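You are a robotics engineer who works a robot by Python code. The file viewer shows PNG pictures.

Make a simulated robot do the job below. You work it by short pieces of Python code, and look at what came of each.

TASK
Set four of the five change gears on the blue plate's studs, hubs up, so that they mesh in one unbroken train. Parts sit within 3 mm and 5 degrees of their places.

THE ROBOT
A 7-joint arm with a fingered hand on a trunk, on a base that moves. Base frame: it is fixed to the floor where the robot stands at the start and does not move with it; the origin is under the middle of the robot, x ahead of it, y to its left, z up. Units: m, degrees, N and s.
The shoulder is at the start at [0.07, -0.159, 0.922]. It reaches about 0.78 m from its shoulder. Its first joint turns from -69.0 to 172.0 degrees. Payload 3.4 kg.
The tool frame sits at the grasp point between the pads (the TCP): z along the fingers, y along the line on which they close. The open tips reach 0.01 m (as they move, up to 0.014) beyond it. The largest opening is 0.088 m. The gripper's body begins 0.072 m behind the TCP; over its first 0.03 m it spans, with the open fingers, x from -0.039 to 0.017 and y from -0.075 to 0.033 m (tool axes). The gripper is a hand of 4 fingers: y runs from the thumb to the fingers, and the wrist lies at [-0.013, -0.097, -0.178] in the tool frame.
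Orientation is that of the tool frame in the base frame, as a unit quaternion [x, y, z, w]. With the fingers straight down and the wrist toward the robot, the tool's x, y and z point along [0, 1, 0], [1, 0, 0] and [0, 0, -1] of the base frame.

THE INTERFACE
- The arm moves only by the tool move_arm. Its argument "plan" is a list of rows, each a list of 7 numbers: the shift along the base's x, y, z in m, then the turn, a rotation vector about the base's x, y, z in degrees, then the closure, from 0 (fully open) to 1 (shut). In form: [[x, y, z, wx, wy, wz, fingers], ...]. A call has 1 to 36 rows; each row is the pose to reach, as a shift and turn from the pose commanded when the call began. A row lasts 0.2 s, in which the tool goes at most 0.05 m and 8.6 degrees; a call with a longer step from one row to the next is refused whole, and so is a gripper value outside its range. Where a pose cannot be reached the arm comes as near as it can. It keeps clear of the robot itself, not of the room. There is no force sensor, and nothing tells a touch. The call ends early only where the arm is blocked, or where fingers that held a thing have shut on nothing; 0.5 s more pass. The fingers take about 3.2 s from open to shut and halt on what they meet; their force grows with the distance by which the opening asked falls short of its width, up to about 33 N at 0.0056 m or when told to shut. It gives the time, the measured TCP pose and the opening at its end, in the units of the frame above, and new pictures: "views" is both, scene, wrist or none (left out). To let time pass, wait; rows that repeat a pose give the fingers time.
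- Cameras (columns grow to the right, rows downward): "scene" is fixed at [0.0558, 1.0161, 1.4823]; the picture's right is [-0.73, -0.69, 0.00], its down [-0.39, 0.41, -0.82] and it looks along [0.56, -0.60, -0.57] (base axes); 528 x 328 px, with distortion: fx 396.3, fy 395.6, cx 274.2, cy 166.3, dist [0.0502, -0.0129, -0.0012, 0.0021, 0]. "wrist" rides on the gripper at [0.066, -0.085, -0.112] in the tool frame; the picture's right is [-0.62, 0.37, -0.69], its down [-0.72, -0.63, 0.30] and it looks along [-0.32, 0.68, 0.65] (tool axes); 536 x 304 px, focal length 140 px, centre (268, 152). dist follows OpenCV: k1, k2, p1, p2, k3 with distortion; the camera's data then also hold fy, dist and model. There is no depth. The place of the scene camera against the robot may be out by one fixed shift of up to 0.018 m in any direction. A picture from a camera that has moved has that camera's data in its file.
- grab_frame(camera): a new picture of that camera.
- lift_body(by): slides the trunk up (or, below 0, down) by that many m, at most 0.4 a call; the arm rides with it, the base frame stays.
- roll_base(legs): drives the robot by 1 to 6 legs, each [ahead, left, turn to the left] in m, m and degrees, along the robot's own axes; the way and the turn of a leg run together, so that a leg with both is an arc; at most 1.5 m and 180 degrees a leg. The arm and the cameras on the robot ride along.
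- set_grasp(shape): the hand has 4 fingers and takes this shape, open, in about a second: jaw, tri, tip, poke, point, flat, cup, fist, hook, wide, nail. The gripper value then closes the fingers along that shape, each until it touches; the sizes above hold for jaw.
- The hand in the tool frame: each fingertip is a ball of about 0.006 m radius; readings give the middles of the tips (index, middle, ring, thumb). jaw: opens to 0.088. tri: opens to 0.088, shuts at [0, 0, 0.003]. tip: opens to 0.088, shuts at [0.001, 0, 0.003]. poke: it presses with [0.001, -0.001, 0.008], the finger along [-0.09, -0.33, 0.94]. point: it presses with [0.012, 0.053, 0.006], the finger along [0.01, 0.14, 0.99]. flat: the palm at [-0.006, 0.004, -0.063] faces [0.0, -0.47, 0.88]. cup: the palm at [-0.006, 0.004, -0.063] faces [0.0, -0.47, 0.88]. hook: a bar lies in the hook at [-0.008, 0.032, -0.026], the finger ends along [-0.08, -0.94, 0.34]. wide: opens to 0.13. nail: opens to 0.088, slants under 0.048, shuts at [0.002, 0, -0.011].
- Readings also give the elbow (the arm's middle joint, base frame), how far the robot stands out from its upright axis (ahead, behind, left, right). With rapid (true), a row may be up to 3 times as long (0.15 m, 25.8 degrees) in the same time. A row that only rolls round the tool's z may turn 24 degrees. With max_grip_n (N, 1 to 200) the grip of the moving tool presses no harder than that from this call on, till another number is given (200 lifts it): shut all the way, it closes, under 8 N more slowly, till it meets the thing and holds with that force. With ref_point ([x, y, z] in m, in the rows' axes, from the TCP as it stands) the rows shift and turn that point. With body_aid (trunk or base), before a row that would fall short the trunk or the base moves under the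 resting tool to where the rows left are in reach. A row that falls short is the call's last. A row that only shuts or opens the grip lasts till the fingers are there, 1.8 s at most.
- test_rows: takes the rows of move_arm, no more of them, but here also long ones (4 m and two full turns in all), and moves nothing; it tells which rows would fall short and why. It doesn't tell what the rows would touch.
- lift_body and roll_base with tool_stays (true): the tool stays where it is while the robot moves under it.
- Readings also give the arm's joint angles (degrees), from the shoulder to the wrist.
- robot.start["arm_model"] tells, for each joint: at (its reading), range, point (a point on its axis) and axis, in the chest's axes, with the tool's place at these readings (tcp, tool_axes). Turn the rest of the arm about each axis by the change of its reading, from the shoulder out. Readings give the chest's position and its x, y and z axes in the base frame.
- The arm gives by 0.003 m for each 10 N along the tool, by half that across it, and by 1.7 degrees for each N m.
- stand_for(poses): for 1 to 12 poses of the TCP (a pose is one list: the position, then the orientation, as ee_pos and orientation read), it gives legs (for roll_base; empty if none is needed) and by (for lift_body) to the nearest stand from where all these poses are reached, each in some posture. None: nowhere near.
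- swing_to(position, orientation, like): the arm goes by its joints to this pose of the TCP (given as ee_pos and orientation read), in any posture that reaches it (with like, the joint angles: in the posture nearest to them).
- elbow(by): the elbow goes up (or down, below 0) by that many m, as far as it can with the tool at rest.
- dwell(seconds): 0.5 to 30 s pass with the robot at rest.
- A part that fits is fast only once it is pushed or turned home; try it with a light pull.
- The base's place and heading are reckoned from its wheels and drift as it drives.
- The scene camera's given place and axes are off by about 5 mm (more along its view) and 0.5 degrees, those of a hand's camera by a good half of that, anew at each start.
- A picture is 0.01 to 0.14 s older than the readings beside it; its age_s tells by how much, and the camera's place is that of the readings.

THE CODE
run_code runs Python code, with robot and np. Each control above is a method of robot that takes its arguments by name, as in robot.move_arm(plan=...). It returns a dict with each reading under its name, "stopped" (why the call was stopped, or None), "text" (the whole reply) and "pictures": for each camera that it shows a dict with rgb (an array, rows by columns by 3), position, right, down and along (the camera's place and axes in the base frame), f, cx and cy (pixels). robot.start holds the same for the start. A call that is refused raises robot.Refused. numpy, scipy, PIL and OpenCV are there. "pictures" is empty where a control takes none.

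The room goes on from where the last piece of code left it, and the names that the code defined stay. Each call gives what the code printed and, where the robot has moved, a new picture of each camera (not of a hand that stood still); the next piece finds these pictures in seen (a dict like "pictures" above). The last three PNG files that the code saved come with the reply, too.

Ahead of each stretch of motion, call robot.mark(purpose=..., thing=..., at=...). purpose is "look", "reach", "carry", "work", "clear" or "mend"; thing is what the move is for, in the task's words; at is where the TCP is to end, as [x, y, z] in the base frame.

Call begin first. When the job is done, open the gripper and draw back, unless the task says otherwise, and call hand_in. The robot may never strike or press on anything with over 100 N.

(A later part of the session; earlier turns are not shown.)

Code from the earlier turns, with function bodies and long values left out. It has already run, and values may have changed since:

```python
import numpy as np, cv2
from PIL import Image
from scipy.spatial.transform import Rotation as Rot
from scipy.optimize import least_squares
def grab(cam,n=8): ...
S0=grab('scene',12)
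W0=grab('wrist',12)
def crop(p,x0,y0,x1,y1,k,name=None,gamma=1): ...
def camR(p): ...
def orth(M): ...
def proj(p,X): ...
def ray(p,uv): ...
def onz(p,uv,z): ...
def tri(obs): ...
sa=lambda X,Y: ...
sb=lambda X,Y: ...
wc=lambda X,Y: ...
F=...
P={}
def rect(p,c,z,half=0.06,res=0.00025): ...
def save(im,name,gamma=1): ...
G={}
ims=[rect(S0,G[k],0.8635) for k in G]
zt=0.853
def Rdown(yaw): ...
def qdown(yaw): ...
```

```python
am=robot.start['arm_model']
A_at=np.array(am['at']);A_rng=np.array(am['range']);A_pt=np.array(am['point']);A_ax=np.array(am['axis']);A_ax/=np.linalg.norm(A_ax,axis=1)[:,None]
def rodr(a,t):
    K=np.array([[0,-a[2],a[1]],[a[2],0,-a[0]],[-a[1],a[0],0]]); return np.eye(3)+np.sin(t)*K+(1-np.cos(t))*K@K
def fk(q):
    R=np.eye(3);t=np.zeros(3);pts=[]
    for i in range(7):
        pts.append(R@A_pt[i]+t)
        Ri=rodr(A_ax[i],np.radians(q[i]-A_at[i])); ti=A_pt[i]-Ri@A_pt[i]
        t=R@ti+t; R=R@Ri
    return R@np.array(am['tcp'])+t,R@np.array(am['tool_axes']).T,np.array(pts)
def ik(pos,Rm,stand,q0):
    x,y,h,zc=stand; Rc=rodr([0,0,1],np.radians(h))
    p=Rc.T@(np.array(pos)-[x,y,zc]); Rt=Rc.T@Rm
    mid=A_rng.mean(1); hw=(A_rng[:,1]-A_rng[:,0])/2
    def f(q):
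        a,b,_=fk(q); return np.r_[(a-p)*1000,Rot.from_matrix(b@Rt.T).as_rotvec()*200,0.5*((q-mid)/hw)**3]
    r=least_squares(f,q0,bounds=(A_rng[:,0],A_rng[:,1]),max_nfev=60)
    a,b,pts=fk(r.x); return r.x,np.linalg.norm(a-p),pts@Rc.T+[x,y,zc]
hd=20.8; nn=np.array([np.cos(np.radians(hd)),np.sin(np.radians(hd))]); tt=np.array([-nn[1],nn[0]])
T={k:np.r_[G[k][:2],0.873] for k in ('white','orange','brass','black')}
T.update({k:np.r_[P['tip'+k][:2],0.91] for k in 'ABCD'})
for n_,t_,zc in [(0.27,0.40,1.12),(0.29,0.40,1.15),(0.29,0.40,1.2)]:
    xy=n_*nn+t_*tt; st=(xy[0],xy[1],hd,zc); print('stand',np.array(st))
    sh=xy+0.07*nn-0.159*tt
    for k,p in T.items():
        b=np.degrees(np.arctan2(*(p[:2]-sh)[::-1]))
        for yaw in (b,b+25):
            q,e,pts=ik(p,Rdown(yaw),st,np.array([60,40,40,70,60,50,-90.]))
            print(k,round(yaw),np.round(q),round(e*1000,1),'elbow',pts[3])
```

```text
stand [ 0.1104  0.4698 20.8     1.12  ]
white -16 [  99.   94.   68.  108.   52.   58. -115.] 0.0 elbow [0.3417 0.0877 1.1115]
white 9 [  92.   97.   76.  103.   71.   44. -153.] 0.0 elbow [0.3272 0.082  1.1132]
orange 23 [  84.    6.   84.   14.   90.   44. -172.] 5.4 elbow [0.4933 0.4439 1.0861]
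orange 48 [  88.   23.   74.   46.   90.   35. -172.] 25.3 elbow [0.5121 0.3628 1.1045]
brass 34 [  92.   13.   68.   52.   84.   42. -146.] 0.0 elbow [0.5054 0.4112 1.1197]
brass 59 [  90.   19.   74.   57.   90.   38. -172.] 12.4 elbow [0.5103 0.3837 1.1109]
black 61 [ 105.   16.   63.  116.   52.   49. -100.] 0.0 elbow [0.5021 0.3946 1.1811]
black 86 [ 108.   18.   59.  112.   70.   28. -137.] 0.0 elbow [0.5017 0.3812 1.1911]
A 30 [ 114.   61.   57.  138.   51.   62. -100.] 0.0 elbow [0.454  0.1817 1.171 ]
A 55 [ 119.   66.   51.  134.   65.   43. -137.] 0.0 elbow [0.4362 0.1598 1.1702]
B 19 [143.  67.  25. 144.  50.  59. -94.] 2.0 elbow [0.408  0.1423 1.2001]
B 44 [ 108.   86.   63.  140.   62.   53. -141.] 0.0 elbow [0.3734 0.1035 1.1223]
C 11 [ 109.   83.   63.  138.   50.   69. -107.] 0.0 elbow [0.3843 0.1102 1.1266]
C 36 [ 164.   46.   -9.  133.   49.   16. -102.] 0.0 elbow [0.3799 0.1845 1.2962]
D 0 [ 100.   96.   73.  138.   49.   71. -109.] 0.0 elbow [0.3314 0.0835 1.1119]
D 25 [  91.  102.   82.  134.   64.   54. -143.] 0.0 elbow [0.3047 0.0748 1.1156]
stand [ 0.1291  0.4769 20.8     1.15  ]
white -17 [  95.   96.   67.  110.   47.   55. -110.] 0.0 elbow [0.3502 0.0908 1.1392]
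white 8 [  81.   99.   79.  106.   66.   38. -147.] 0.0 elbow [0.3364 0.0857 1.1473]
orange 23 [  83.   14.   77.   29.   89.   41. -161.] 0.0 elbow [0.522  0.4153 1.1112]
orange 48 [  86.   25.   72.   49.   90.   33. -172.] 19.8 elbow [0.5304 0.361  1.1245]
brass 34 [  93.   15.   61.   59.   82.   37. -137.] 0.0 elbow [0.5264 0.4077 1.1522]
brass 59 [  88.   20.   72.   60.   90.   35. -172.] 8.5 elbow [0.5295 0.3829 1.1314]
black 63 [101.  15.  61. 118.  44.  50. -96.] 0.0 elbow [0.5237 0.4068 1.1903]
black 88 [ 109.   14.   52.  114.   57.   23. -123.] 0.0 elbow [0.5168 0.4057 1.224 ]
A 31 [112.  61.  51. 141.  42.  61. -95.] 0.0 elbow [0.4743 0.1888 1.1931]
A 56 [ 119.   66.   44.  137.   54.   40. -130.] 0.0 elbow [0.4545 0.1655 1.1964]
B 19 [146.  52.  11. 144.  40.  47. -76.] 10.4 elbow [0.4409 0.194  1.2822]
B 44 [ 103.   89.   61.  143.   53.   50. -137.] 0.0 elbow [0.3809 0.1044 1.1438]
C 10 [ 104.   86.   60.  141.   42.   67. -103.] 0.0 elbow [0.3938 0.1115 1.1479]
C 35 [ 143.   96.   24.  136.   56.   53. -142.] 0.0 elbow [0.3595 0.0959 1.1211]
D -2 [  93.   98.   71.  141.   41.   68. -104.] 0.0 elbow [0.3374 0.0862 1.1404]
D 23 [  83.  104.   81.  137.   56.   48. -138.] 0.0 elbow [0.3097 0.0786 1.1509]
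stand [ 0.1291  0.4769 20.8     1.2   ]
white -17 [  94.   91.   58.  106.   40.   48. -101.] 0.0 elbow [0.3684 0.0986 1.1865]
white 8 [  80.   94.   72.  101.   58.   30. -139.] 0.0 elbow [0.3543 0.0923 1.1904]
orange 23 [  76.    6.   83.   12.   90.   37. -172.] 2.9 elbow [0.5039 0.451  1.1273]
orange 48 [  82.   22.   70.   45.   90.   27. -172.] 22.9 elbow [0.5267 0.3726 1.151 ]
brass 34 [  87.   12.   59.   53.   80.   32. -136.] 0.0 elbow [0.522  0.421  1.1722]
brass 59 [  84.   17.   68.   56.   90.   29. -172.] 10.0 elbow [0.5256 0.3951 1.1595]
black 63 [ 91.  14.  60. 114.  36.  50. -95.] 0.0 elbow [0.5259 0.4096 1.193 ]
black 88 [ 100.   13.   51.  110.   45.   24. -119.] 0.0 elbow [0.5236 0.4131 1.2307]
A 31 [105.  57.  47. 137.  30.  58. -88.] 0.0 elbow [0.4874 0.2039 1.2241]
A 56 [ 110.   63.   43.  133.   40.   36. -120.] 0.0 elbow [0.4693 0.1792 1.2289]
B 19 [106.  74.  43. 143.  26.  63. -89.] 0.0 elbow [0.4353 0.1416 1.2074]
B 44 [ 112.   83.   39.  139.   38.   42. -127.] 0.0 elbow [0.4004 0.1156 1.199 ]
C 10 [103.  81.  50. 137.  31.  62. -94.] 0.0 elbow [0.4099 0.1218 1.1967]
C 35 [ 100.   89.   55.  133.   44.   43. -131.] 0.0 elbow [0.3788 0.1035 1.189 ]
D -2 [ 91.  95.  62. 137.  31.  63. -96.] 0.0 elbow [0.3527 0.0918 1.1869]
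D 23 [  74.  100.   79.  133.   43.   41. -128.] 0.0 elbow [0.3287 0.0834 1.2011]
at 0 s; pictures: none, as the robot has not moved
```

```python
import time
from scipy import ndimage as ndi
MOD=0.003
def gearpoly(N,ph,dr=0.0,wt=0.0016,wp=0.0040,wr=0.0052):
    rp=MOD*N/2; ra=rp+MOD+dr; rf=rp-1.25*MOD
    prof=np.array([[rf,-wr/2],[rp,-wp/2],[ra,-wt/2],[ra,wt/2],[rp,wp/2],[rf,wr/2]])
    a=np.radians(ph)+2*np.pi*np.arange(N)/N
    c,s_=np.cos(a)[:,None],np.sin(a)[:,None]
    return np.stack([c*prof[:,0]-s_*prof[:,1],s_*prof[:,0]+c*prof[:,1]],-1).reshape(-1,2)
def circ(r,n=40):
    a=2*np.pi*np.arange(n)/n; return np.stack([r*np.cos(a),r*np.sin(a)],1)
SS=6
def render(p,roi,prisms,o,Rg=np.eye(3),sig=0.7):
    # prisms: (poly,z0,z1) in the part's frame; gives basis pictures
    x0,y0,x1,y1=roi; H,W=(y1-y0),(x1-x0)
    lab=np.zeros((H*SS,W*SS),np.int32); lut=[[]]; nch=0
    cam=np.array(p['position'])
    def px(X): return np.round((((proj(p,X)-[x0,y0])*SS)-0.5)*16).astype(np.int32)
    for poly,z0,z1 in prisms:
        n=len(poly)
        B=np.c_[poly,np.full(n,z0)]@Rg.T+o; Tt=np.c_[poly,np.full(n,z1)]@Rg.T+o
        b,t=px(B),px(Tt)
        if z1>z0:
            e=np.roll(poly,-1,0)-poly; nr=np.c_[e[:,1],-e[:,0],np.zeros(n)]; nr/=np.linalg.norm(nr,axis=1)[:,None]; nr=nr@Rg.T
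            mid=(Tt+np.roll(Tt,-1,0))/2; v=cam-mid
            for i in np.argsort(-np.linalg.norm(v,axis=1)):
                if v[i]@nr[i]>0:
                    j=(i+1)%n; lut.append([(nch,1),(nch+1,nr[i,0]),(nch+2,nr[i,1])])
                    cv2.fillConvexPoly(lab,np.array([b[i],b[j],t[j],t[i]]),len(lut)-1,8,4)
            nch+=3
        lut.append([(nch,1)]); nch+=1
        cv2.fillPoly(lab,[t],len(lut)-1,8,4)
    L=np.zeros((len(lut),nch+1),np.float32); L[0,nch]=1
    for i,l in enumerate(lut):
        for c,v in l: L[i,c]=v
    out=[]
    for c in range(nch+1):
        im=L[:,c][lab]
        im=cv2.resize(im,(W*2,H*2),interpolation=cv2.INTER_AREA)
        im=cv2.GaussianBlur(im,(0,0),sig*2)
        out.append(cv2.resize(im,(W,H),interpolation=cv2.INTER_AREA))
    return np.stack(out,-1)
def shade(p,roi,Bs,w=None,sharp=0.0,extra=None):
    x0,y0,x1,y1=roi; I=np.asarray(p['rgb'],float)[y0:y1,x0:x1]; H,W=I.shape[:2]
    yy,xx=np.mgrid[-1:1:H*1j,-1:1:W*1j]; bg=Bs[...,-1]
    sh=cv2.GaussianBlur(1-bg,(0,0),3.0)
    ex=[bg*xx,bg*yy,bg*sh,bg*sh*xx,bg*sh*yy,(1-bg)*xx,(1-bg)*yy]
    if extra is not None: ex+=[bg*e for e in extra]
    A=np.concatenate([Bs,np.stack(ex,-1)],-1)
    if sharp: A=A+sharp*(A-ndi.gaussian_filter(A,(1.3,1.3,0)))
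    A=A.reshape(H*W,-1); b=I.reshape(-1,3)
    ww=np.ones(H*W) if w is None else w.reshape(-1)
    Aw=A*ww[:,None]
    c=np.linalg.solve(Aw.T@Aw+1e-4*np.eye(A.shape[1]),Aw.T@(b*ww[:,None]))
    M=A@c; return ((M-b)*ww[:,None]).ravel(),M.reshape(H,W,3),I
def gn(f,x,steps,it=10,verbose=False):
    x=np.array(x,float); steps=np.array(steps,float); r=f(x); lam=1e-3
    for k in range(it):
        J=np.stack([(f(x+np.eye(len(x))[i]*steps[i])-f(x-np.eye(len(x))[i]*steps[i]))/2 for i in range(len(x))],1)
        Hh=J.T@J; g=J.T@r; ok=False
        for t in range(5):
            d=-np.linalg.solve(Hh+lam*np.diag(np.diag(Hh))+1e-9*np.eye(len(x)),g); r2=f(x+d*steps)
            if r2@r2<r@r: ok=True; lam/=3; break
            lam=lam*10+0.01
        if not ok: break
        x=x+d*steps; r=r2
        if np.abs(d).max()<0.05: break
    return x,np.sqrt(np.mean(r**2))
def roi_of(p,c,r,z0,z1,m=4):
    C=circ(r); uv=proj(p,np.r_[np.c_[C+c[:2],np.full(40,z0)],np.c_[C+c[:2],np.full(40,z1)]])
    H,W=p['rgb'].shape[:2]
    return (max(0,int(uv[:,0].min())-m),max(0,int(uv[:,1].min())-m),min(W,int(uv[:,0].max())+m+1),min(H,int(uv[:,1].max())+m+1))
def prisms(N,ph,th=0.010,hh=0.025,rh=0.0125,rb=0.0055,dr=0,N2=None,ph2=0,t2=0.022,**kw):
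    L=[(gearpoly(N,ph,dr,**kw),0,th)]
    if N2: L+=[(gearpoly(N2,ph2,dr,**kw),th,t2),(circ(rh),t2,hh)]
    else: L+=[(circ(rh),th,hh)]
    return L+[(circ(rb),hh,hh)]
NT={'black':20,'brass':16,'orange':26,'green':34,'white':30}
t0=time.time(); fitS={}; outs=[]
for k,N0 in NT.items():
    c=G[k]; roi=roi_of(S0,c,MOD*(N0+2)/2+0.002,0.850,0.872 if k!='white' else 0.88)
    kw=dict(N2=14,hh=0.037) if k=='white' else {}
    def f(x,N=N0,show=False):
        k2=dict(kw); k2['hh']=x[3]
        r=shade(S0,roi,render(S0,roi,prisms(N,x[2],dr=x[4],**k2),np.array([x[0],x[1],0.852]),sig=0.6),sharp=0.5)
        return r if show else r[0]
    hh=0.037 if k=='white' else 0.025
    best=min([(np.sum(f([c[0],c[1],ph,hh,0])**2),ph) for ph in np.arange(6)*60/N0])[1]
    x,e=gn(f,[c[0],c[1],best,hh,0],[3e-4,3e-4,0.5,3e-4,3e-4])
    alt={N:round(min(np.sqrt(np.mean(f([x[0],x[1],ph,x[3],x[4]],N)**2)) for ph in np.arange(10)*36/N),2) for N in range(N0-2,N0+3)}
    print(k,x,round(e,2),alt,round(time.time()-t0,1)); fitS[k]=x
    _,M,I=f(x,show=True); outs.append(cv2.resize(np.vstack([I,M]).astype(np.float32),(300,480),interpolation=cv2.INTER_CUBIC))
save(np.hstack(outs),'a.png')
```

```text
black [ 0.444   0.7313  8.3694  0.0242 -0.0009] 4.97 {18: np.float64(8.43), 19: np.float64(7.44), 20: np.float64(5.07), 21: np.float64(9.3), 22: np.float64(11.17)} 0.3
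brass [ 0.7567  0.6987  6.1615  0.0236 -0.0008] 5.28 {14: np.float64(7.64), 15: np.float64(6.6), 16: np.float64(5.33), 17: np.float64(6.9), 18: np.float64(8.69)} 0.5
orange [ 0.856   0.6075 11.9801  0.0239 -0.0005] 6.32 {24: np.float64(8.3), 25: np.float64(7.21), 26: np.float64(6.4), 27: np.float64(7.54), 28: np.float64(9.22)} 0.8
green [ 0.794   0.404   8.7683  0.0234 -0.0019] 4.95 {32: np.float64(6.52), 33: np.float64(5.12), 34: np.float64(4.96), 35: np.float64(6.34), 36: np.float64(8.3)} 1.1
white [ 0.6872  0.2177  2.1475  0.036  -0.0004] 7.24 {28: np.float64(10.34), 29: np.float64(8.91), 30: np.float64(7.36), 31: np.float64(7.83), 32: np.float64(9.52)} 1.4
at 0 s; pictures: a.png
```

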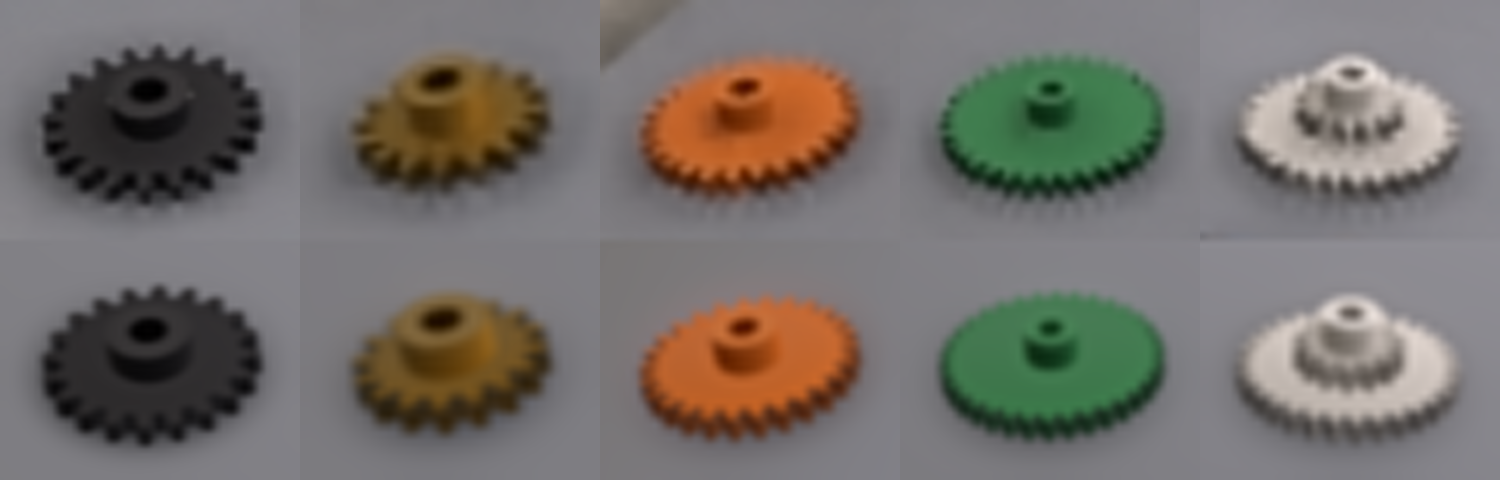

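```python
for k in ('black','brass','orange'):
    N0=NT[k]; c=G[k]; roi=roi_of(S0,c,MOD*(N0+2)/2+0.002,0.850,0.872,m=2)
    def f(x,show=False):
        r=shade(S0,roi,render(S0,roi,prisms(N0,x[2],hh=x[3],dr=x[4],th=x[5],rh=x[6],rb=x[7],wt=x[8],wp=x[9],wr=x[10]),np.array([x[0],x[1],0.852]),sig=x[11]),sharp=x[12])
        return r if show else r[0]
    x,e=gn(f,list(fitS[k][:4])+[0,0.010,0.012,0.0055,0.0015,0.003,0.004,0.6,0.5],[3e-4,3e-4,0.5]+[3e-4]*8+[0.05,0.1],it=20)
    print(k,x,e)
for n_,t_,h,zc in [(0.275,0.48,28,1.17),(0.28,0.46,25,1.17)]:
    xy=n_*nn+t_*tt; st=(xy[0],xy[1],h,zc); print('stand',np.array(st))
    sh=xy+(rodr([0,0,1],np.radians(h))@[0.07,-0.159,0])[:2]
    for k,p in T.items():
        b=np.degrees(np.arctan2(*(p[:2]-sh)[::-1]))
        for yaw in ({'white':(-10,5),'orange':(5,15),'brass':(15,25),'black':(40,60)}.get(k,(15,30))):
            q,e,pts=ik(p,Rdown(yaw),st,np.array([100,50,60,100,60,50,-110.]))
            print(k,round(b),yaw,np.round(q),round(e*1000,1),'elbow',pts[3])
```

```text
black [ 0.4444  0.7311  8.3898  0.0234 -0.0007  0.0092  0.0122  0.0055  0.0012  0.004   0.0045  0.337  -0.0301] 4.300048342715684
brass [ 0.7569  0.6986  5.8655  0.0234 -0.0005  0.0091  0.0116  0.0055  0.0003  0.0034  0.0046  0.3235 -0.331 ] 4.7410785505036985
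orange [ 0.857   0.607  11.8925  0.0231 -0.0001  0.0088  0.0126  0.0054  0.001   0.0044  0.0066  0.3659 -0.4792] 5.785815914463009
stand [ 0.0866  0.5464 28.      1.17  ]
white -26 -10 [ 104.  105.   58.   91.   62.   40. -140.] 0.0 elbow [0.3148 0.1748 1.1439]
white -26 5 [  95.  104.   64.   86.   84.   33. -170.] 0.0 elbow [0.3174 0.1749 1.1543]
orange 15 5 [  82.   25.   71.   26.   86.   41. -145.] 0.0 elbow [0.4971 0.4789 1.1243]
orange 15 15 [  80.   26.   79.   25.   91.   39. -164.] 0.0 elbow [0.4971 0.4724 1.1194]
brass 26 15 [  97.   29.   52.   66.   72.   39. -111.] 0.0 elbow [0.503  0.456  1.1821]
brass 26 25 [  97.   30.   50.   66.   79.   32. -125.] 0.0 elbow [0.5032 0.449  1.1847]
black 53 40 [ 98.  34.  56. 130.  35.  66. -76.] 0.0 elbow [0.503  0.4334 1.1901]
black 53 60 [ 98.  41.  55. 129.  34.  50. -99.] 0.0 elbow [0.5003 0.3986 1.1868]
A 15 15 [ 100.   89.   59.  141.   36.   66. -100.] 0.0 elbow [0.3832 0.2085 1.1615]
A 15 30 [  94.   94.   66.  139.   42.   54. -121.] 0.0 elbow [0.3627 0.1956 1.1593]
B 3 15 [ 112.  111.   50.  142.   40.   62. -123.] 0.0 elbow [0.2895 0.1701 1.1234]
B 3 30 [ 110.  114.   54.  139.   52.   52. -146.] 0.0 elbow [0.2757 0.1669 1.1239]
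C -4 15 [ 108.  111.   58.  132.   49.   55. -134.] 0.0 elbow [0.2868 0.1682 1.1311]
C -4 30 [ 105.  112.   61.  128.   63.   47. -158.] 0.0 elbow [0.2813 0.1664 1.135 ]
D -15 15 [ 105.  121.   64.  126.   60.   49. -153.] 0.0 elbow [0.2405 0.1618 1.1274]
D -15 30 [  36.  118.  109.  121.   90.   15. -172.] 0.2 elbow [0.2937 0.1839 1.2644]
stand [ 0.0984  0.5294 25.      1.17  ]
white -23 -10 [ 109.  102.   53.   96.   57.   43. -134.] 0.0 elbow [0.3195 0.1506 1.1424]
white -23 5 [ 102.  102.   59.   92.   75.   35. -162.] 0.0 elbow [0.3185 0.1497 1.1485]
orange 17 5 [  82.   19.   71.   24.   85.   42. -143.] 0.0 elbow [0.5    0.471  1.1226]
orange 17 15 [  81.   21.   77.   24.   89.   40. -160.] 0.0 elbow [0.5011 0.4621 1.1195]
brass 28 15 [  94.   24.   57.   64.   70.   42. -111.] 0.0 elbow [0.508  0.4465 1.1725]
brass 28 25 [  94.   25.   56.   64.   76.   36. -125.] 0.0 elbow [0.5088 0.4374 1.1738]
black 56 40 [ 94.  28.  61. 126.  36.  69. -79.] 0.0 elbow [0.5095 0.4275 1.1734]
black 56 60 [ 96.  33.  59. 126.  36.  52. -98.] 0.0 elbow [0.5091 0.399  1.1811]
A 19 15 [108.  77.  51. 141.  36.  68. -92.] 0.0 elbow [0.418  0.2076 1.1781]
A 19 30 [ 105.   84.   54.  140.   40.   56. -113.] 0.0 elbow [0.3947 0.1884 1.1677]
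B 7 15 [ 112.  101.   47.  144.   37.   63. -113.] 0.0 elbow [0.3261 0.1532 1.1403]
B 7 30 [ 101.  104.   59.  141.   47.   51. -134.] 0.0 elbow [0.311  0.1473 1.1479]
C 0 15 [ 112.  105.   52.  134.   46.   56. -127.] 0.0 elbow [0.3105 0.1484 1.1363]
C 0 30 [ 100.  105.   63.  130.   59.   46. -149.] 0.0 elbow [0.3049 0.1454 1.1492]
D -11 15 [ 106.  116.   61.  129.   56.   51. -146.] 0.0 elbow [0.2558 0.1384 1.1295]
D -11 30 [  81.  113.   80.  124.   74.   36. -168.] 0.0 elbow [0.2685 0.137  1.1787]
at 0 s; pictures: none, as the robot has not moved
```

```python
robot.mark(purpose='reach',thing='white double change gear',at=[0.686,0.218,0.888])
r=robot.set_grasp(shape='tri'); print(r['fingertips'])
r=robot.lift_body(by=0.26,tool_stays=True); print(r['text'])
xy=0.283*nn+0.48*tt; print(xy)
th=np.radians(28); J=np.array([[0,-1],[1,0]])
D1=(xy-np.array(r['robot x, y, heading'][:2]))*0.5
v1=np.linalg.solve(np.sin(th)/th*np.eye(2)+(1-np.cos(th))/th*J,D1)
v2=rodr([0,0,1],-th)[:2,:2]@D1
print(v1,v2)
if r['stopped'] is None:
    r=robot.roll_base(legs=[[float(v1[0]),float(v1[1]),28.0],[float(v2[0]),float(v2[1]),0.0]]); print(r['text'])
```

```text
[[0.0073, 0.0489, 0.0018], [-0.007, 0.0494, 0.0037], [-0.0206, -0.0063, -0.0427], [0.0, -0.0496, 0.0009]]
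t: 5.3
ee_pos: [0.4519, 0.0662, 1.1841]
orientation: [0.708, 0.706, 0.0, 0.0]
width: 0.0865
shape: tri
fingertips: [[0.0073, 0.0489, 0.0018], [-0.007, 0.0494, 0.0037], [-0.0218, -0.0058, -0.0473], [0.0, -0.0496, 0.0009]]
joint angles: [136.5, 19.3, 74.9, 103.6, 96.1, 76.4, -97.5]
elbow: [0.2639, -0.2237, 1.3781]
trunk travel left (down, up): [-0.805, 0.035]
robot x, y, heading: [0.0018, 0.0006, -0.0]
stands out: [0.517, 0.225, 0.221, 0.285]
chest position: [-0.0006, 0.0009, 1.1815]
chest axes: [[1.0, 0.0, -0.0005], [0.0, 1.0, 0.0006], [0.0005, -0.0006, 1.0]]
[0.0941 0.5492]
[0.1123 0.2575] [0.1695 0.2205]
t: 9.2
ee_pos: [0.4658, 0.8122, 1.1856]
orientation: [0.518, 0.855, 0.0, -0.001]
width: 0.0865
shape: tri
fingertips: [[0.0073, 0.0489, 0.0018], [-0.007, 0.0494, 0.0037], [-0.0218, -0.0058, -0.0473], [0.0, -0.0496, 0.0009]]
joint angles: [136.6, 19.3, 75.0, 103.4, 96.2, 76.5, -97.7]
elbow: [0.4351, 0.4677, 1.3776]
trunk travel left (down, up): [-0.805, 0.035]
robot x, y, heading: [0.0915, 0.5446, 27.9]
stands out: [0.518, 0.258, 0.262, 0.285]
chest position: [0.0952, 0.5462, 1.1816]
chest axes: [[0.8858, 0.4641, -0.001], [-0.4641, 0.8858, 0.0001], [0.0009, 0.0004, 1.0]]
at 9 s; pictures: scene, wrist
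```

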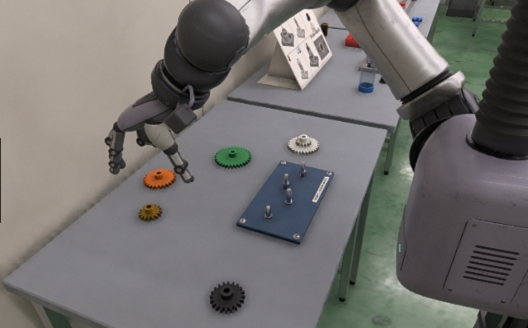

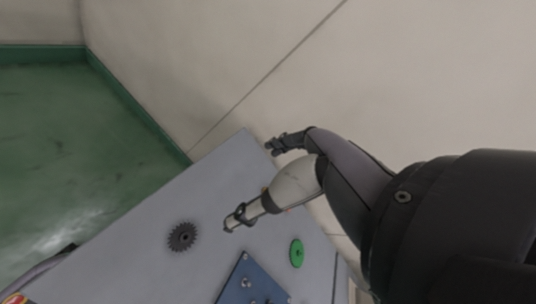

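```python
from scipy.interpolate import PchipInterpolator
def yaw_of(r):
    R=Rot.from_quat(r['orientation']).as_matrix(); return np.degrees(np.arctan2(R[1,1],R[0,1]))
last=r; V={}
def snap(name,n=8):
    w=grab('wrist',n); s_=grab('scene',3); V[name]=dict(w=w,s=s_,r={k:v for k,v in last.items() if k!='pictures'},cmd=cmd.copy()); return V[name]
cmd=np.r_[r['ee_pos'],yaw_of(r),0.0]   # x y z yaw closure
snap('stand')
def path(wps,v=0.035,w=6.0,nmin=2):
    Q=np.array([cmd]+[list(x) for x in wps],float)
    d=np.maximum(np.linalg.norm(np.diff(Q[:,:3],axis=0),axis=1)/v,np.abs(np.diff(Q[:,3]))/w)+1e-6
    s_=np.r_[0,np.cumsum(d)]; n=min(36,max(nmin,int(np.ceil(s_[-1]*1.3))))
    u=np.arange(1,n+1)/n; u=0.4*u+0.6*(3*u*u-2*u**3)
    return PchipInterpolator(s_,Q)(u*s_[-1])
def rows_of(Q): return [[float(x) for x in (*(q[:3]-cmd[:3]),0,0,q[3]-cmd[3],min(1,max(0,q[4])))] for q in Q]
def go(Q,**kw):
    global cmd,last
    r=robot.move_arm(plan=rows_of(Q),**kw); last=r; cmd=np.array(Q[-1],float)
    print('stopped',r['stopped'],'t',r['t'],'cmd',cmd,'ee',r['ee_pos'],'yaw',round(yaw_of(r),2),r['orientation'],'w',r['width'],'\n tips',r['fingertips'],'q',r['joint angles'],'chest',r['chest position'])
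    return r
Q=path([[0.575,0.43,0.975,12,0.4]])
print(robot.test_rows(plan=rows_of(np.r_[Q,[[0.686,0.218,0.93,-12,0.4],[0.686,0.218,0.888,-12,0.4],[0.686,0.218,0.96,-12,0.4],[0.536,0.453,0.96,15,0.4],[0.536,0.453,0.90,15,0.4]]]))['text'])
print(len(Q))
```

```text
would fall short: row 21, 22 (row 21: joint 4 at its end (1 is at the shoulder); short by 0.022 m and 2.0 degrees; another posture of the arm reaches the last pose; with body_aid the robot looks for a place from which the rows are in reach)
fingertips at the last pose, as now bent (base frame): [[0.58, 0.474, 0.898], [0.585, 0.46, 0.897], [0.534, 0.432, 0.947], [0.486, 0.441, 0.899]]
17
at 9 s; pictures: scene, wrist
```

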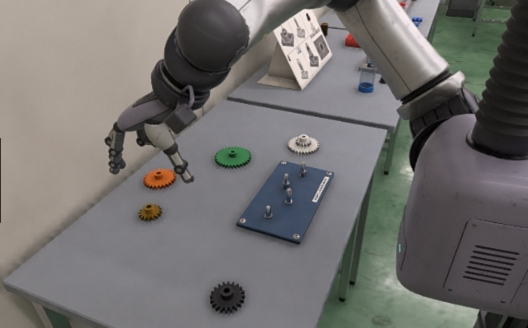

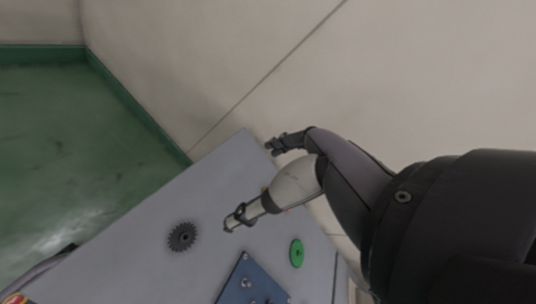

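```python
for k in 'ABCD':
  for yaw in (-30,-15,15,30,40,50):
    p=P['tip'+k]
    t=robot.test_rows(plan=rows_of(np.r_[Q,[[0.686,0.218,0.93,-12,0.4],[0.686,0.218,0.888,-12,0.4],[0.686,0.218,0.96,-12,0.4],[p[0],p[1],0.96,yaw,0.4],[p[0],p[1],0.89,yaw,0.4]]]))['text']
    print(k,yaw,t.split('\n')[0][:150])
```

```text
A -30 every row is in reach
A -15 every row is in reach
A 15 would fall short: row 21 (row 21: joint 4 at its end (1 is at the shoulder); short by 0.024 m and 2.0 degrees; another posture of the arm reaches the 
A 30 every row is in reach
A 40 every row is in reach
A 50 every row is in reach
B -30 would fall short: row 21 (row 21: joint 4 at its end (1 is at the shoulder); short by 0.021 m and 1.0 degrees; another posture of the arm reaches the 
B -15 would fall short: row 21, 22 (row 21: joint 4 at its end (1 is at the shoulder); short by 0.036 m and 0.0 degrees; another posture of the arm reaches 
B 15 would fall short: row 21, 22 (row 21: joint 4 at its end (1 is at the shoulder); short by 0.023 m and 2.0 degrees; another posture of the arm reaches 
B 30 every row is in reach
B 40 every row is in reach
B 50 every row is in reach
C -30 every row is in reach
C -15 every row is in reach
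C 15 every row is in reach
C 30 every row is in reach
C 40 every row is in reach
C 50 would fall short: row 21, 22 (row 21: joint 7 at its end (1 is at the shoulder); short by 0.08 m and 23.0 degrees; another posture of the arm reaches 
D -30 every row is in reach
D -15 every row is in reach
D 15 every row is in reach
D 30 would fall short: row 21 (row 21: joint 7 at its end (1 is at the shoulder); short by 0.015 m and 4.0 degrees; another posture of the arm reaches the 
D 40 would fall short: row 21, 22 (row 21: joint 7 at its end (1 is at the shoulder); short by 0.065 m and 21.0 degrees; another posture of the arm reaches
D 50 would fall short: row 21, 22 (row 21: joint 7 at its end (1 is at the shoulder); short by 0.089 m and 34.0 degrees; another posture of the arm reaches
at 9 s; pictures: scene, wrist
```

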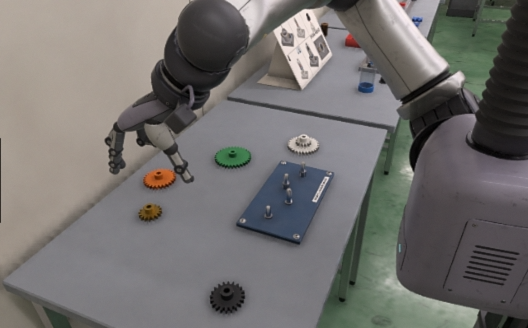

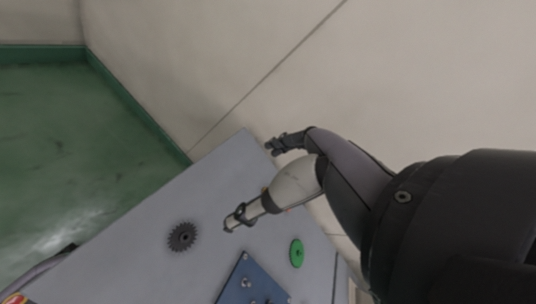

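```python
Q=path([[0.585,0.46,0.965,26,0.48]])
t=robot.test_rows(plan=rows_of(Q))['text']; print(t)
if t.startswith('every'):
    go(Q); v=snap('over')
    crop(v['w'],90,90,330,304,6,'a.png')
    print({k:x for k,x in v['w'].items() if k not in('rgb','r')})
```

```text
every row is in reach
fingertips at the last pose, as now bent (base frame): [[0.624, 0.489, 0.963], [0.632, 0.477, 0.962], [0.587, 0.44, 1.012], [0.539, 0.439, 0.964]]
stopped None t 13.8 cmd [ 0.585  0.46   0.965 26.     0.48 ] ee [0.5834, 0.4619, 0.9644] yaw 26.24 [0.528, 0.849, -0.002, 0.0] w 0.0458 
 tips [[0.007, 0.0288, 0.003], [-0.0083, 0.0287, 0.0025], [-0.0208, -0.0066, -0.0458], [-0.0005, -0.0292, 0.0021]] q [130.1, 108.0, 47.0, 134.0, 58.4, 63.8, -144.7] chest [0.095, 0.5429, 1.1814]
{'position': array([0.4789, 0.4837, 1.0769]), 'right': array([ 0.6062, -0.3923,  0.6919]), 'down': array([-0.2489, -0.9198, -0.3035]), 'along': array([ 0.7554,  0.0118, -0.6552]), 'f': 139.9, 'cx': 268.0, 'cy': 152.0, 'age_s': 0.033, 'sd': np.float64(4.154330945178631)}
at 14 s; pictures: scene, wrist, a.png
```

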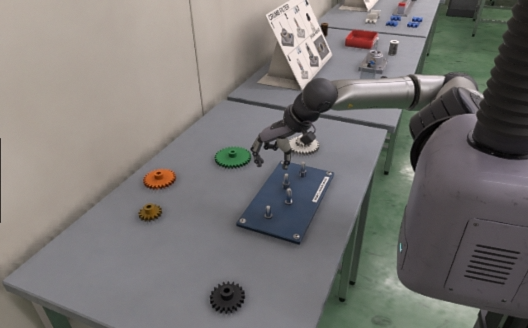

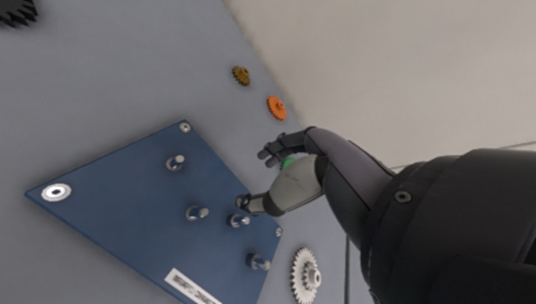

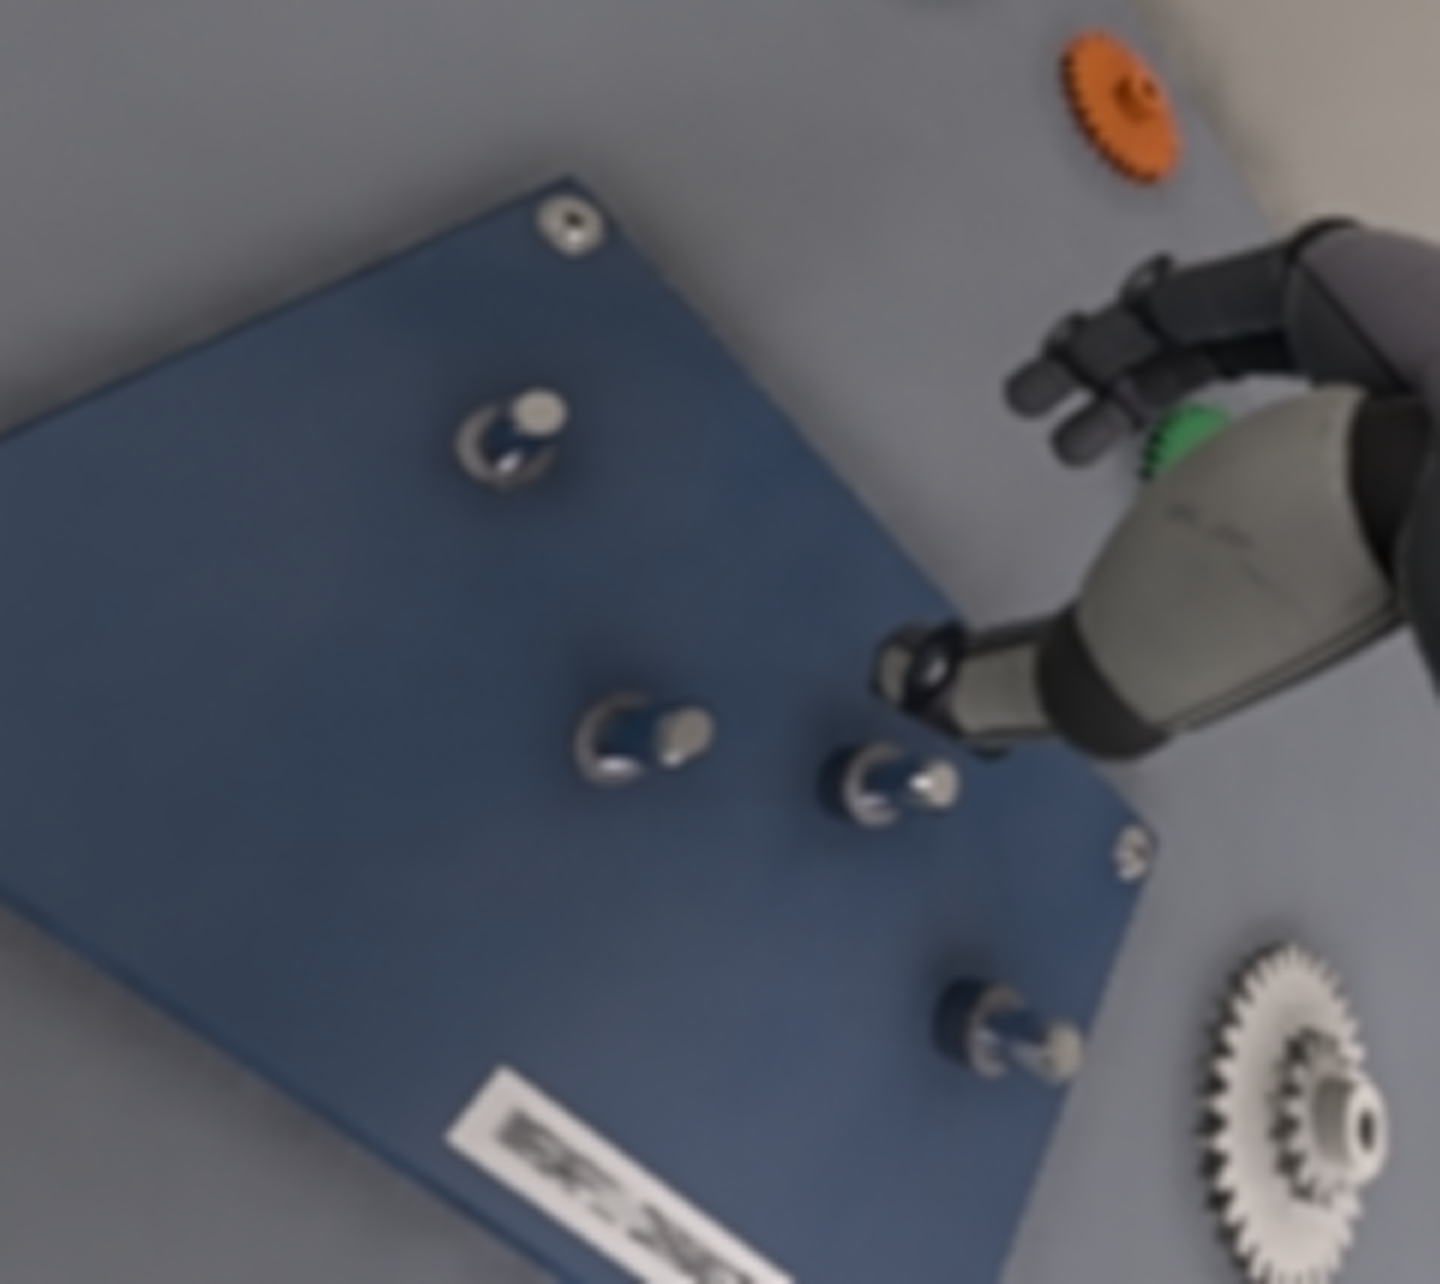

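```python
Rt0=Rdown(0); tcp0=np.array([0.452,0.0665,1.186])
CR=Rt0.T@orth(camR(W0)); CT=Rt0.T@(W0['position']-tcp0); print(CR,CT)
def tool_of(w):
    R=orth(camR(w))@CR.T; return np.array(w['position'])-R@CT,R
def rep(name):
    v=V[name]; p,R=tool_of(v['w']); print(name,'cmd',v['cmd'],'camtcp-cmd',(p-v['cmd'][:3])*1000,'ee-cmd',(np.array(v['r']['ee_pos'])-v['cmd'][:3])*1000,'rot',Rot.from_matrix(R@Rdown(v['cmd'][3]).T).as_rotvec(degrees=True))
for n in V: rep(n)
w=V['over']['w']; oc=lambda X,Y:(90+X/6,90+Y/6)
O={'tipA':oc(541,410),'tipB':oc(688,731),'tipC':oc(937,783),'tipD':oc(1062,1055),'baseA':oc(506,443),'baseB':oc(621,738),'baseC':oc(877,784),'baseD':oc(998,1032),'scr_fl':oc(571,223),'scr_fr':oc(1132,853),'white':oc(1367,1130)}
for k,uv in O.items():
    print(k,onz(w,uv,P[k][2]),(onz(w,uv,P[k][2])-P[k])*1000)
crop(w,150,140,290,285,9,'a.png',0.7)
crop(V['stand']['w'],150,200,320,304,8,'b.png',0.7)
save(np.rot90(rect(w,[0.51,0.36],0.861,0.08,0.0002),0),'c.png',0.7)
```

```text
[[-0.6209 -0.7139 -0.3239]
 [ 0.3688 -0.6306  0.6829]
 [-0.6917  0.3045  0.6548]] [ 0.0665 -0.0847 -0.1121]
stand cmd [ 0.4658  0.8122  1.1856 27.5811  0.    ] camtcp-cmd [-1.1601  2.3475 -1.0589] ee-cmd [0. 0. 0.] rot [ 0.0215 -0.0262  0.0713]
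over cmd [ 0.585  0.46   0.965 26.     0.48 ] camtcp-cmd [-0.7442  1.5326 -0.2227] ee-cmd [-1.6  1.9 -0.6] rot [-0.0579  0.0247  0.3187]
tipA [0.54   0.52   0.8916] [ 2.6427 -2.5623  0.    ]
tipB [0.5378 0.4516 0.9041] [ 2.112  -1.8778  0.    ]
tipC [0.5807 0.4124 0.9046] [ 0.7098 -0.6662  0.    ]
tipD [0.5833 0.3441 0.9043] [0.032  0.4184 0.    ]
baseA [0.5394 0.5199 0.8661] [ 2.2894 -2.0693  0.    ]
baseB [0.5379 0.4509 0.8666] [ 2.49   -1.9737  0.    ]
baseC [0.5813 0.4112 0.878 ] [ 1.531  -1.8374  0.    ]
baseD [0.5848 0.3426 0.879 ] [ 2.0769 -2.4194  0.    ]
scr_fl [0.5729 0.5706 0.8612] [ 1.3606 -1.0202  0.    ]
scr_fr [0.6589 0.3348 0.8649] [-0.0865 -0.2012  0.    ]
white [0.6841 0.2202 0.8892] [0.138  0.6005 0.    ]
at 14 s; pictures: a.png, b.png, c.png
```

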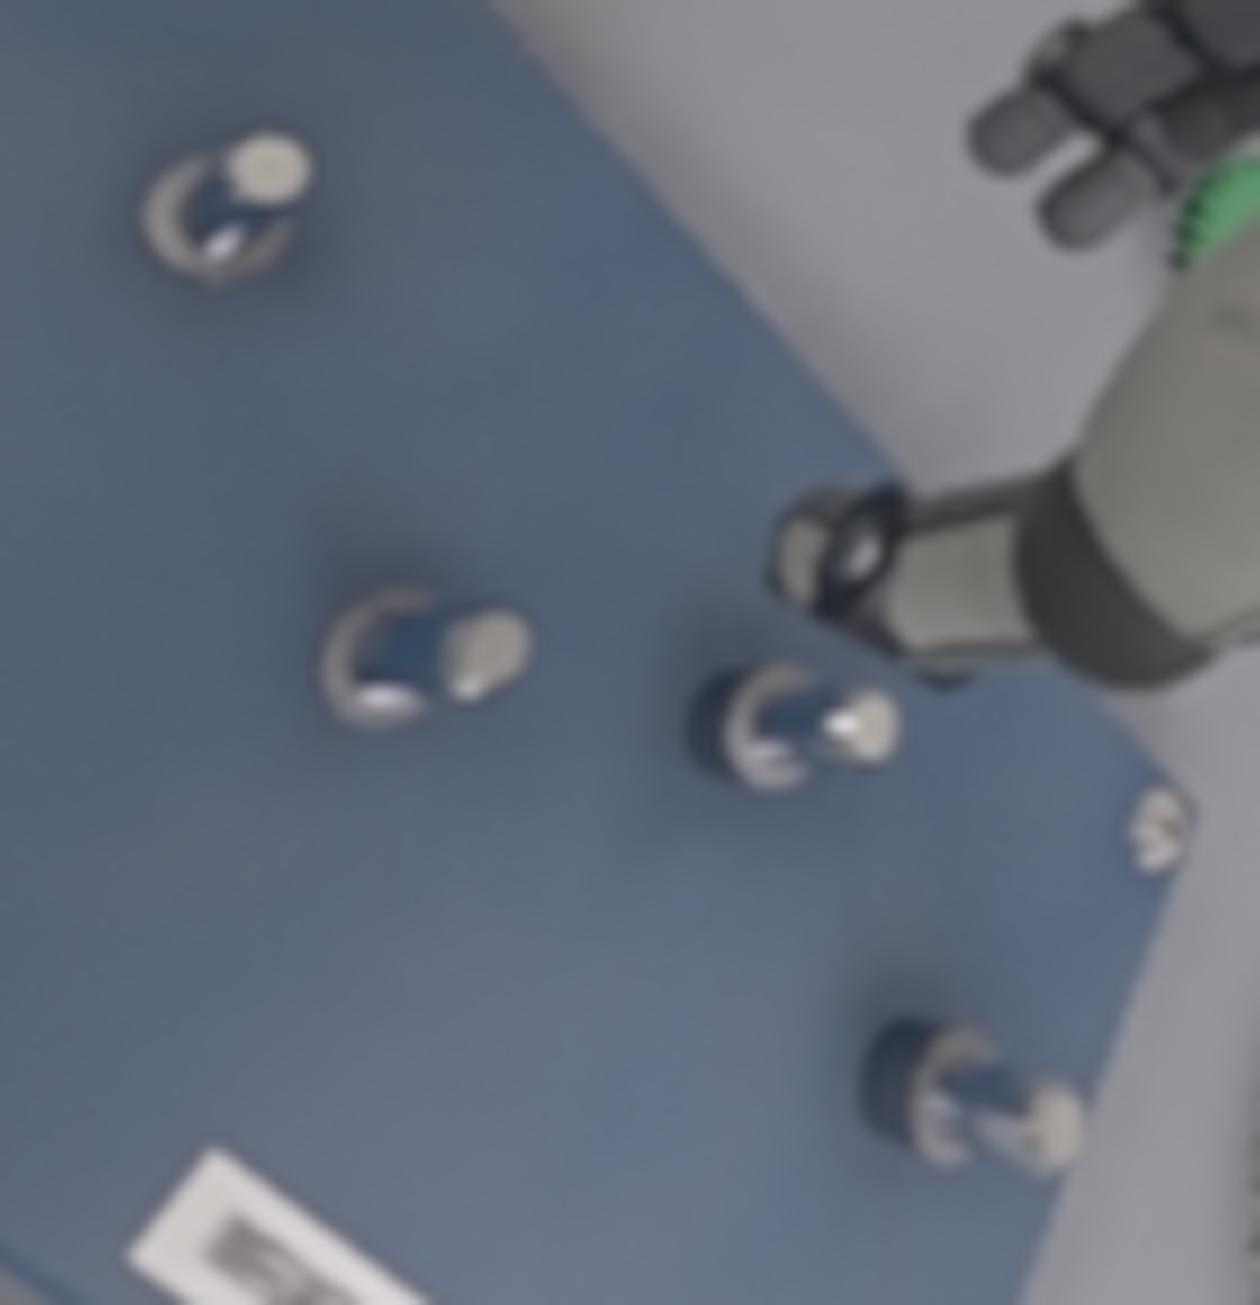

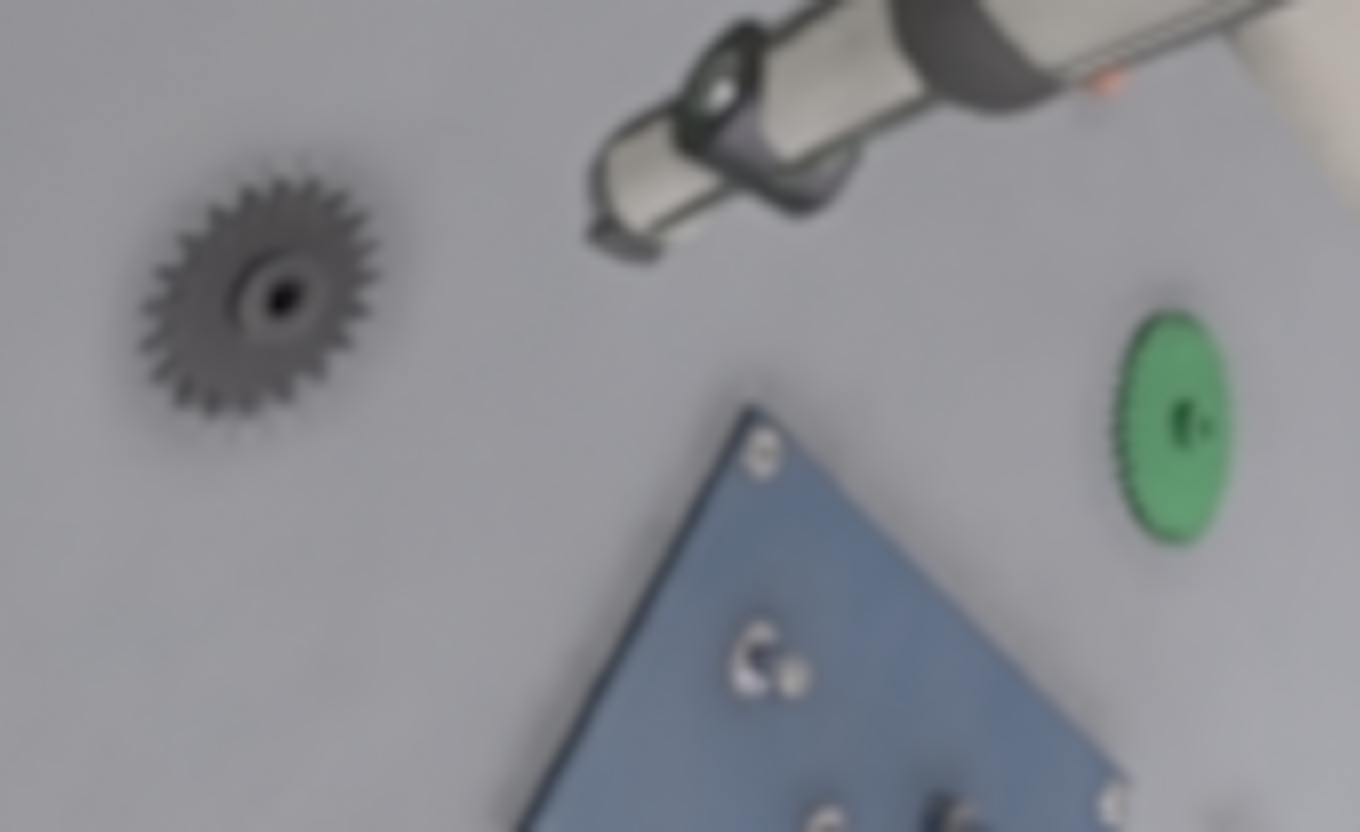

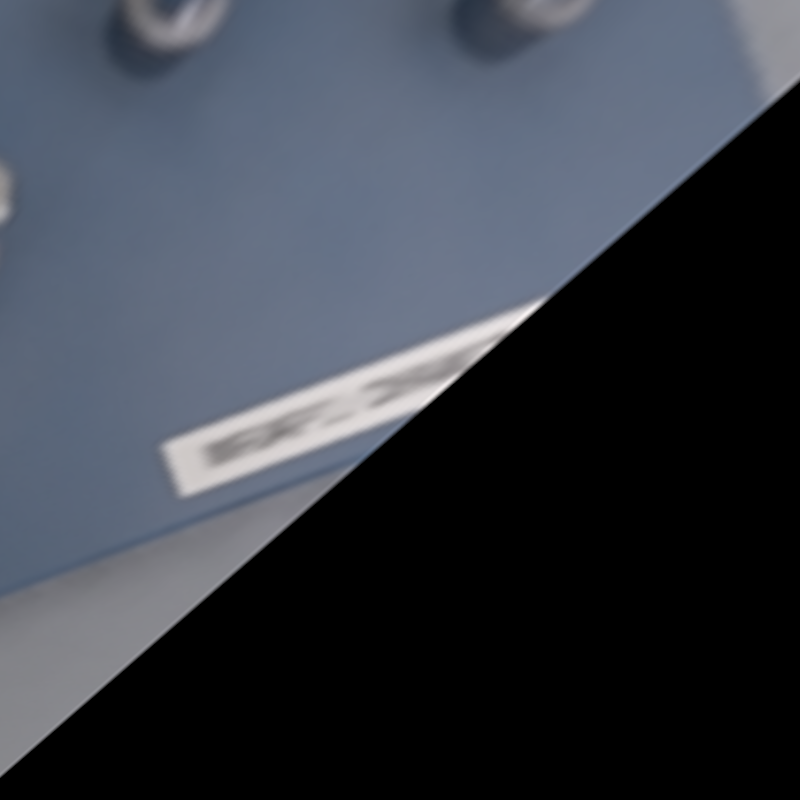

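```python
off=np.array([-0.001,0.0019,-0.0006,0.2,0]); cmd=cmd+off
for n in V: V[n]['cmd']=V[n]['cmd']+off
Q=path([[0.665,0.265,0.95,-5,0.48],[0.685,0.219,0.912,-12,0.48]])
t=robot.test_rows(plan=rows_of(Q))['text']; print(t)
if t.startswith('every'):
    go(Q); v=snap('prewhite'); rep('prewhite')
    crop(v['w'],180,110,330,250,9,'a.png',0.8)
```

```text
every row is in reach
fingertips at the last pose, as now bent (base frame): [[0.714, 0.219, 0.91], [0.711, 0.204, 0.91], [0.674, 0.199, 0.959], [0.656, 0.224, 0.911]]
stopped None t 16.6 cmd [  0.685   0.219   0.912 -12.      0.48 ] ee [0.6844, 0.219, 0.9138] yaw -12.02 [0.777, 0.629, 0.001, -0.002] w 0.0458 
 tips [[0.007, 0.0288, 0.003], [-0.0083, 0.0287, 0.0025], [-0.0208, -0.0066, -0.0458], [-0.0005, -0.0292, 0.0021]] q [132.4, 115.4, 48.4, 96.7, 54.1, 57.6, -146.9] chest [0.0947, 0.5429, 1.1834]
prewhite cmd [  0.685   0.219   0.912 -12.      0.48 ] camtcp-cmd [-1.936  -0.6851  0.8293] ee-cmd [-0.6  0.   1.8] rot [ 0.262  -0.0053 -0.1177]
at 17 s; pictures: scene, wrist, a.png
```

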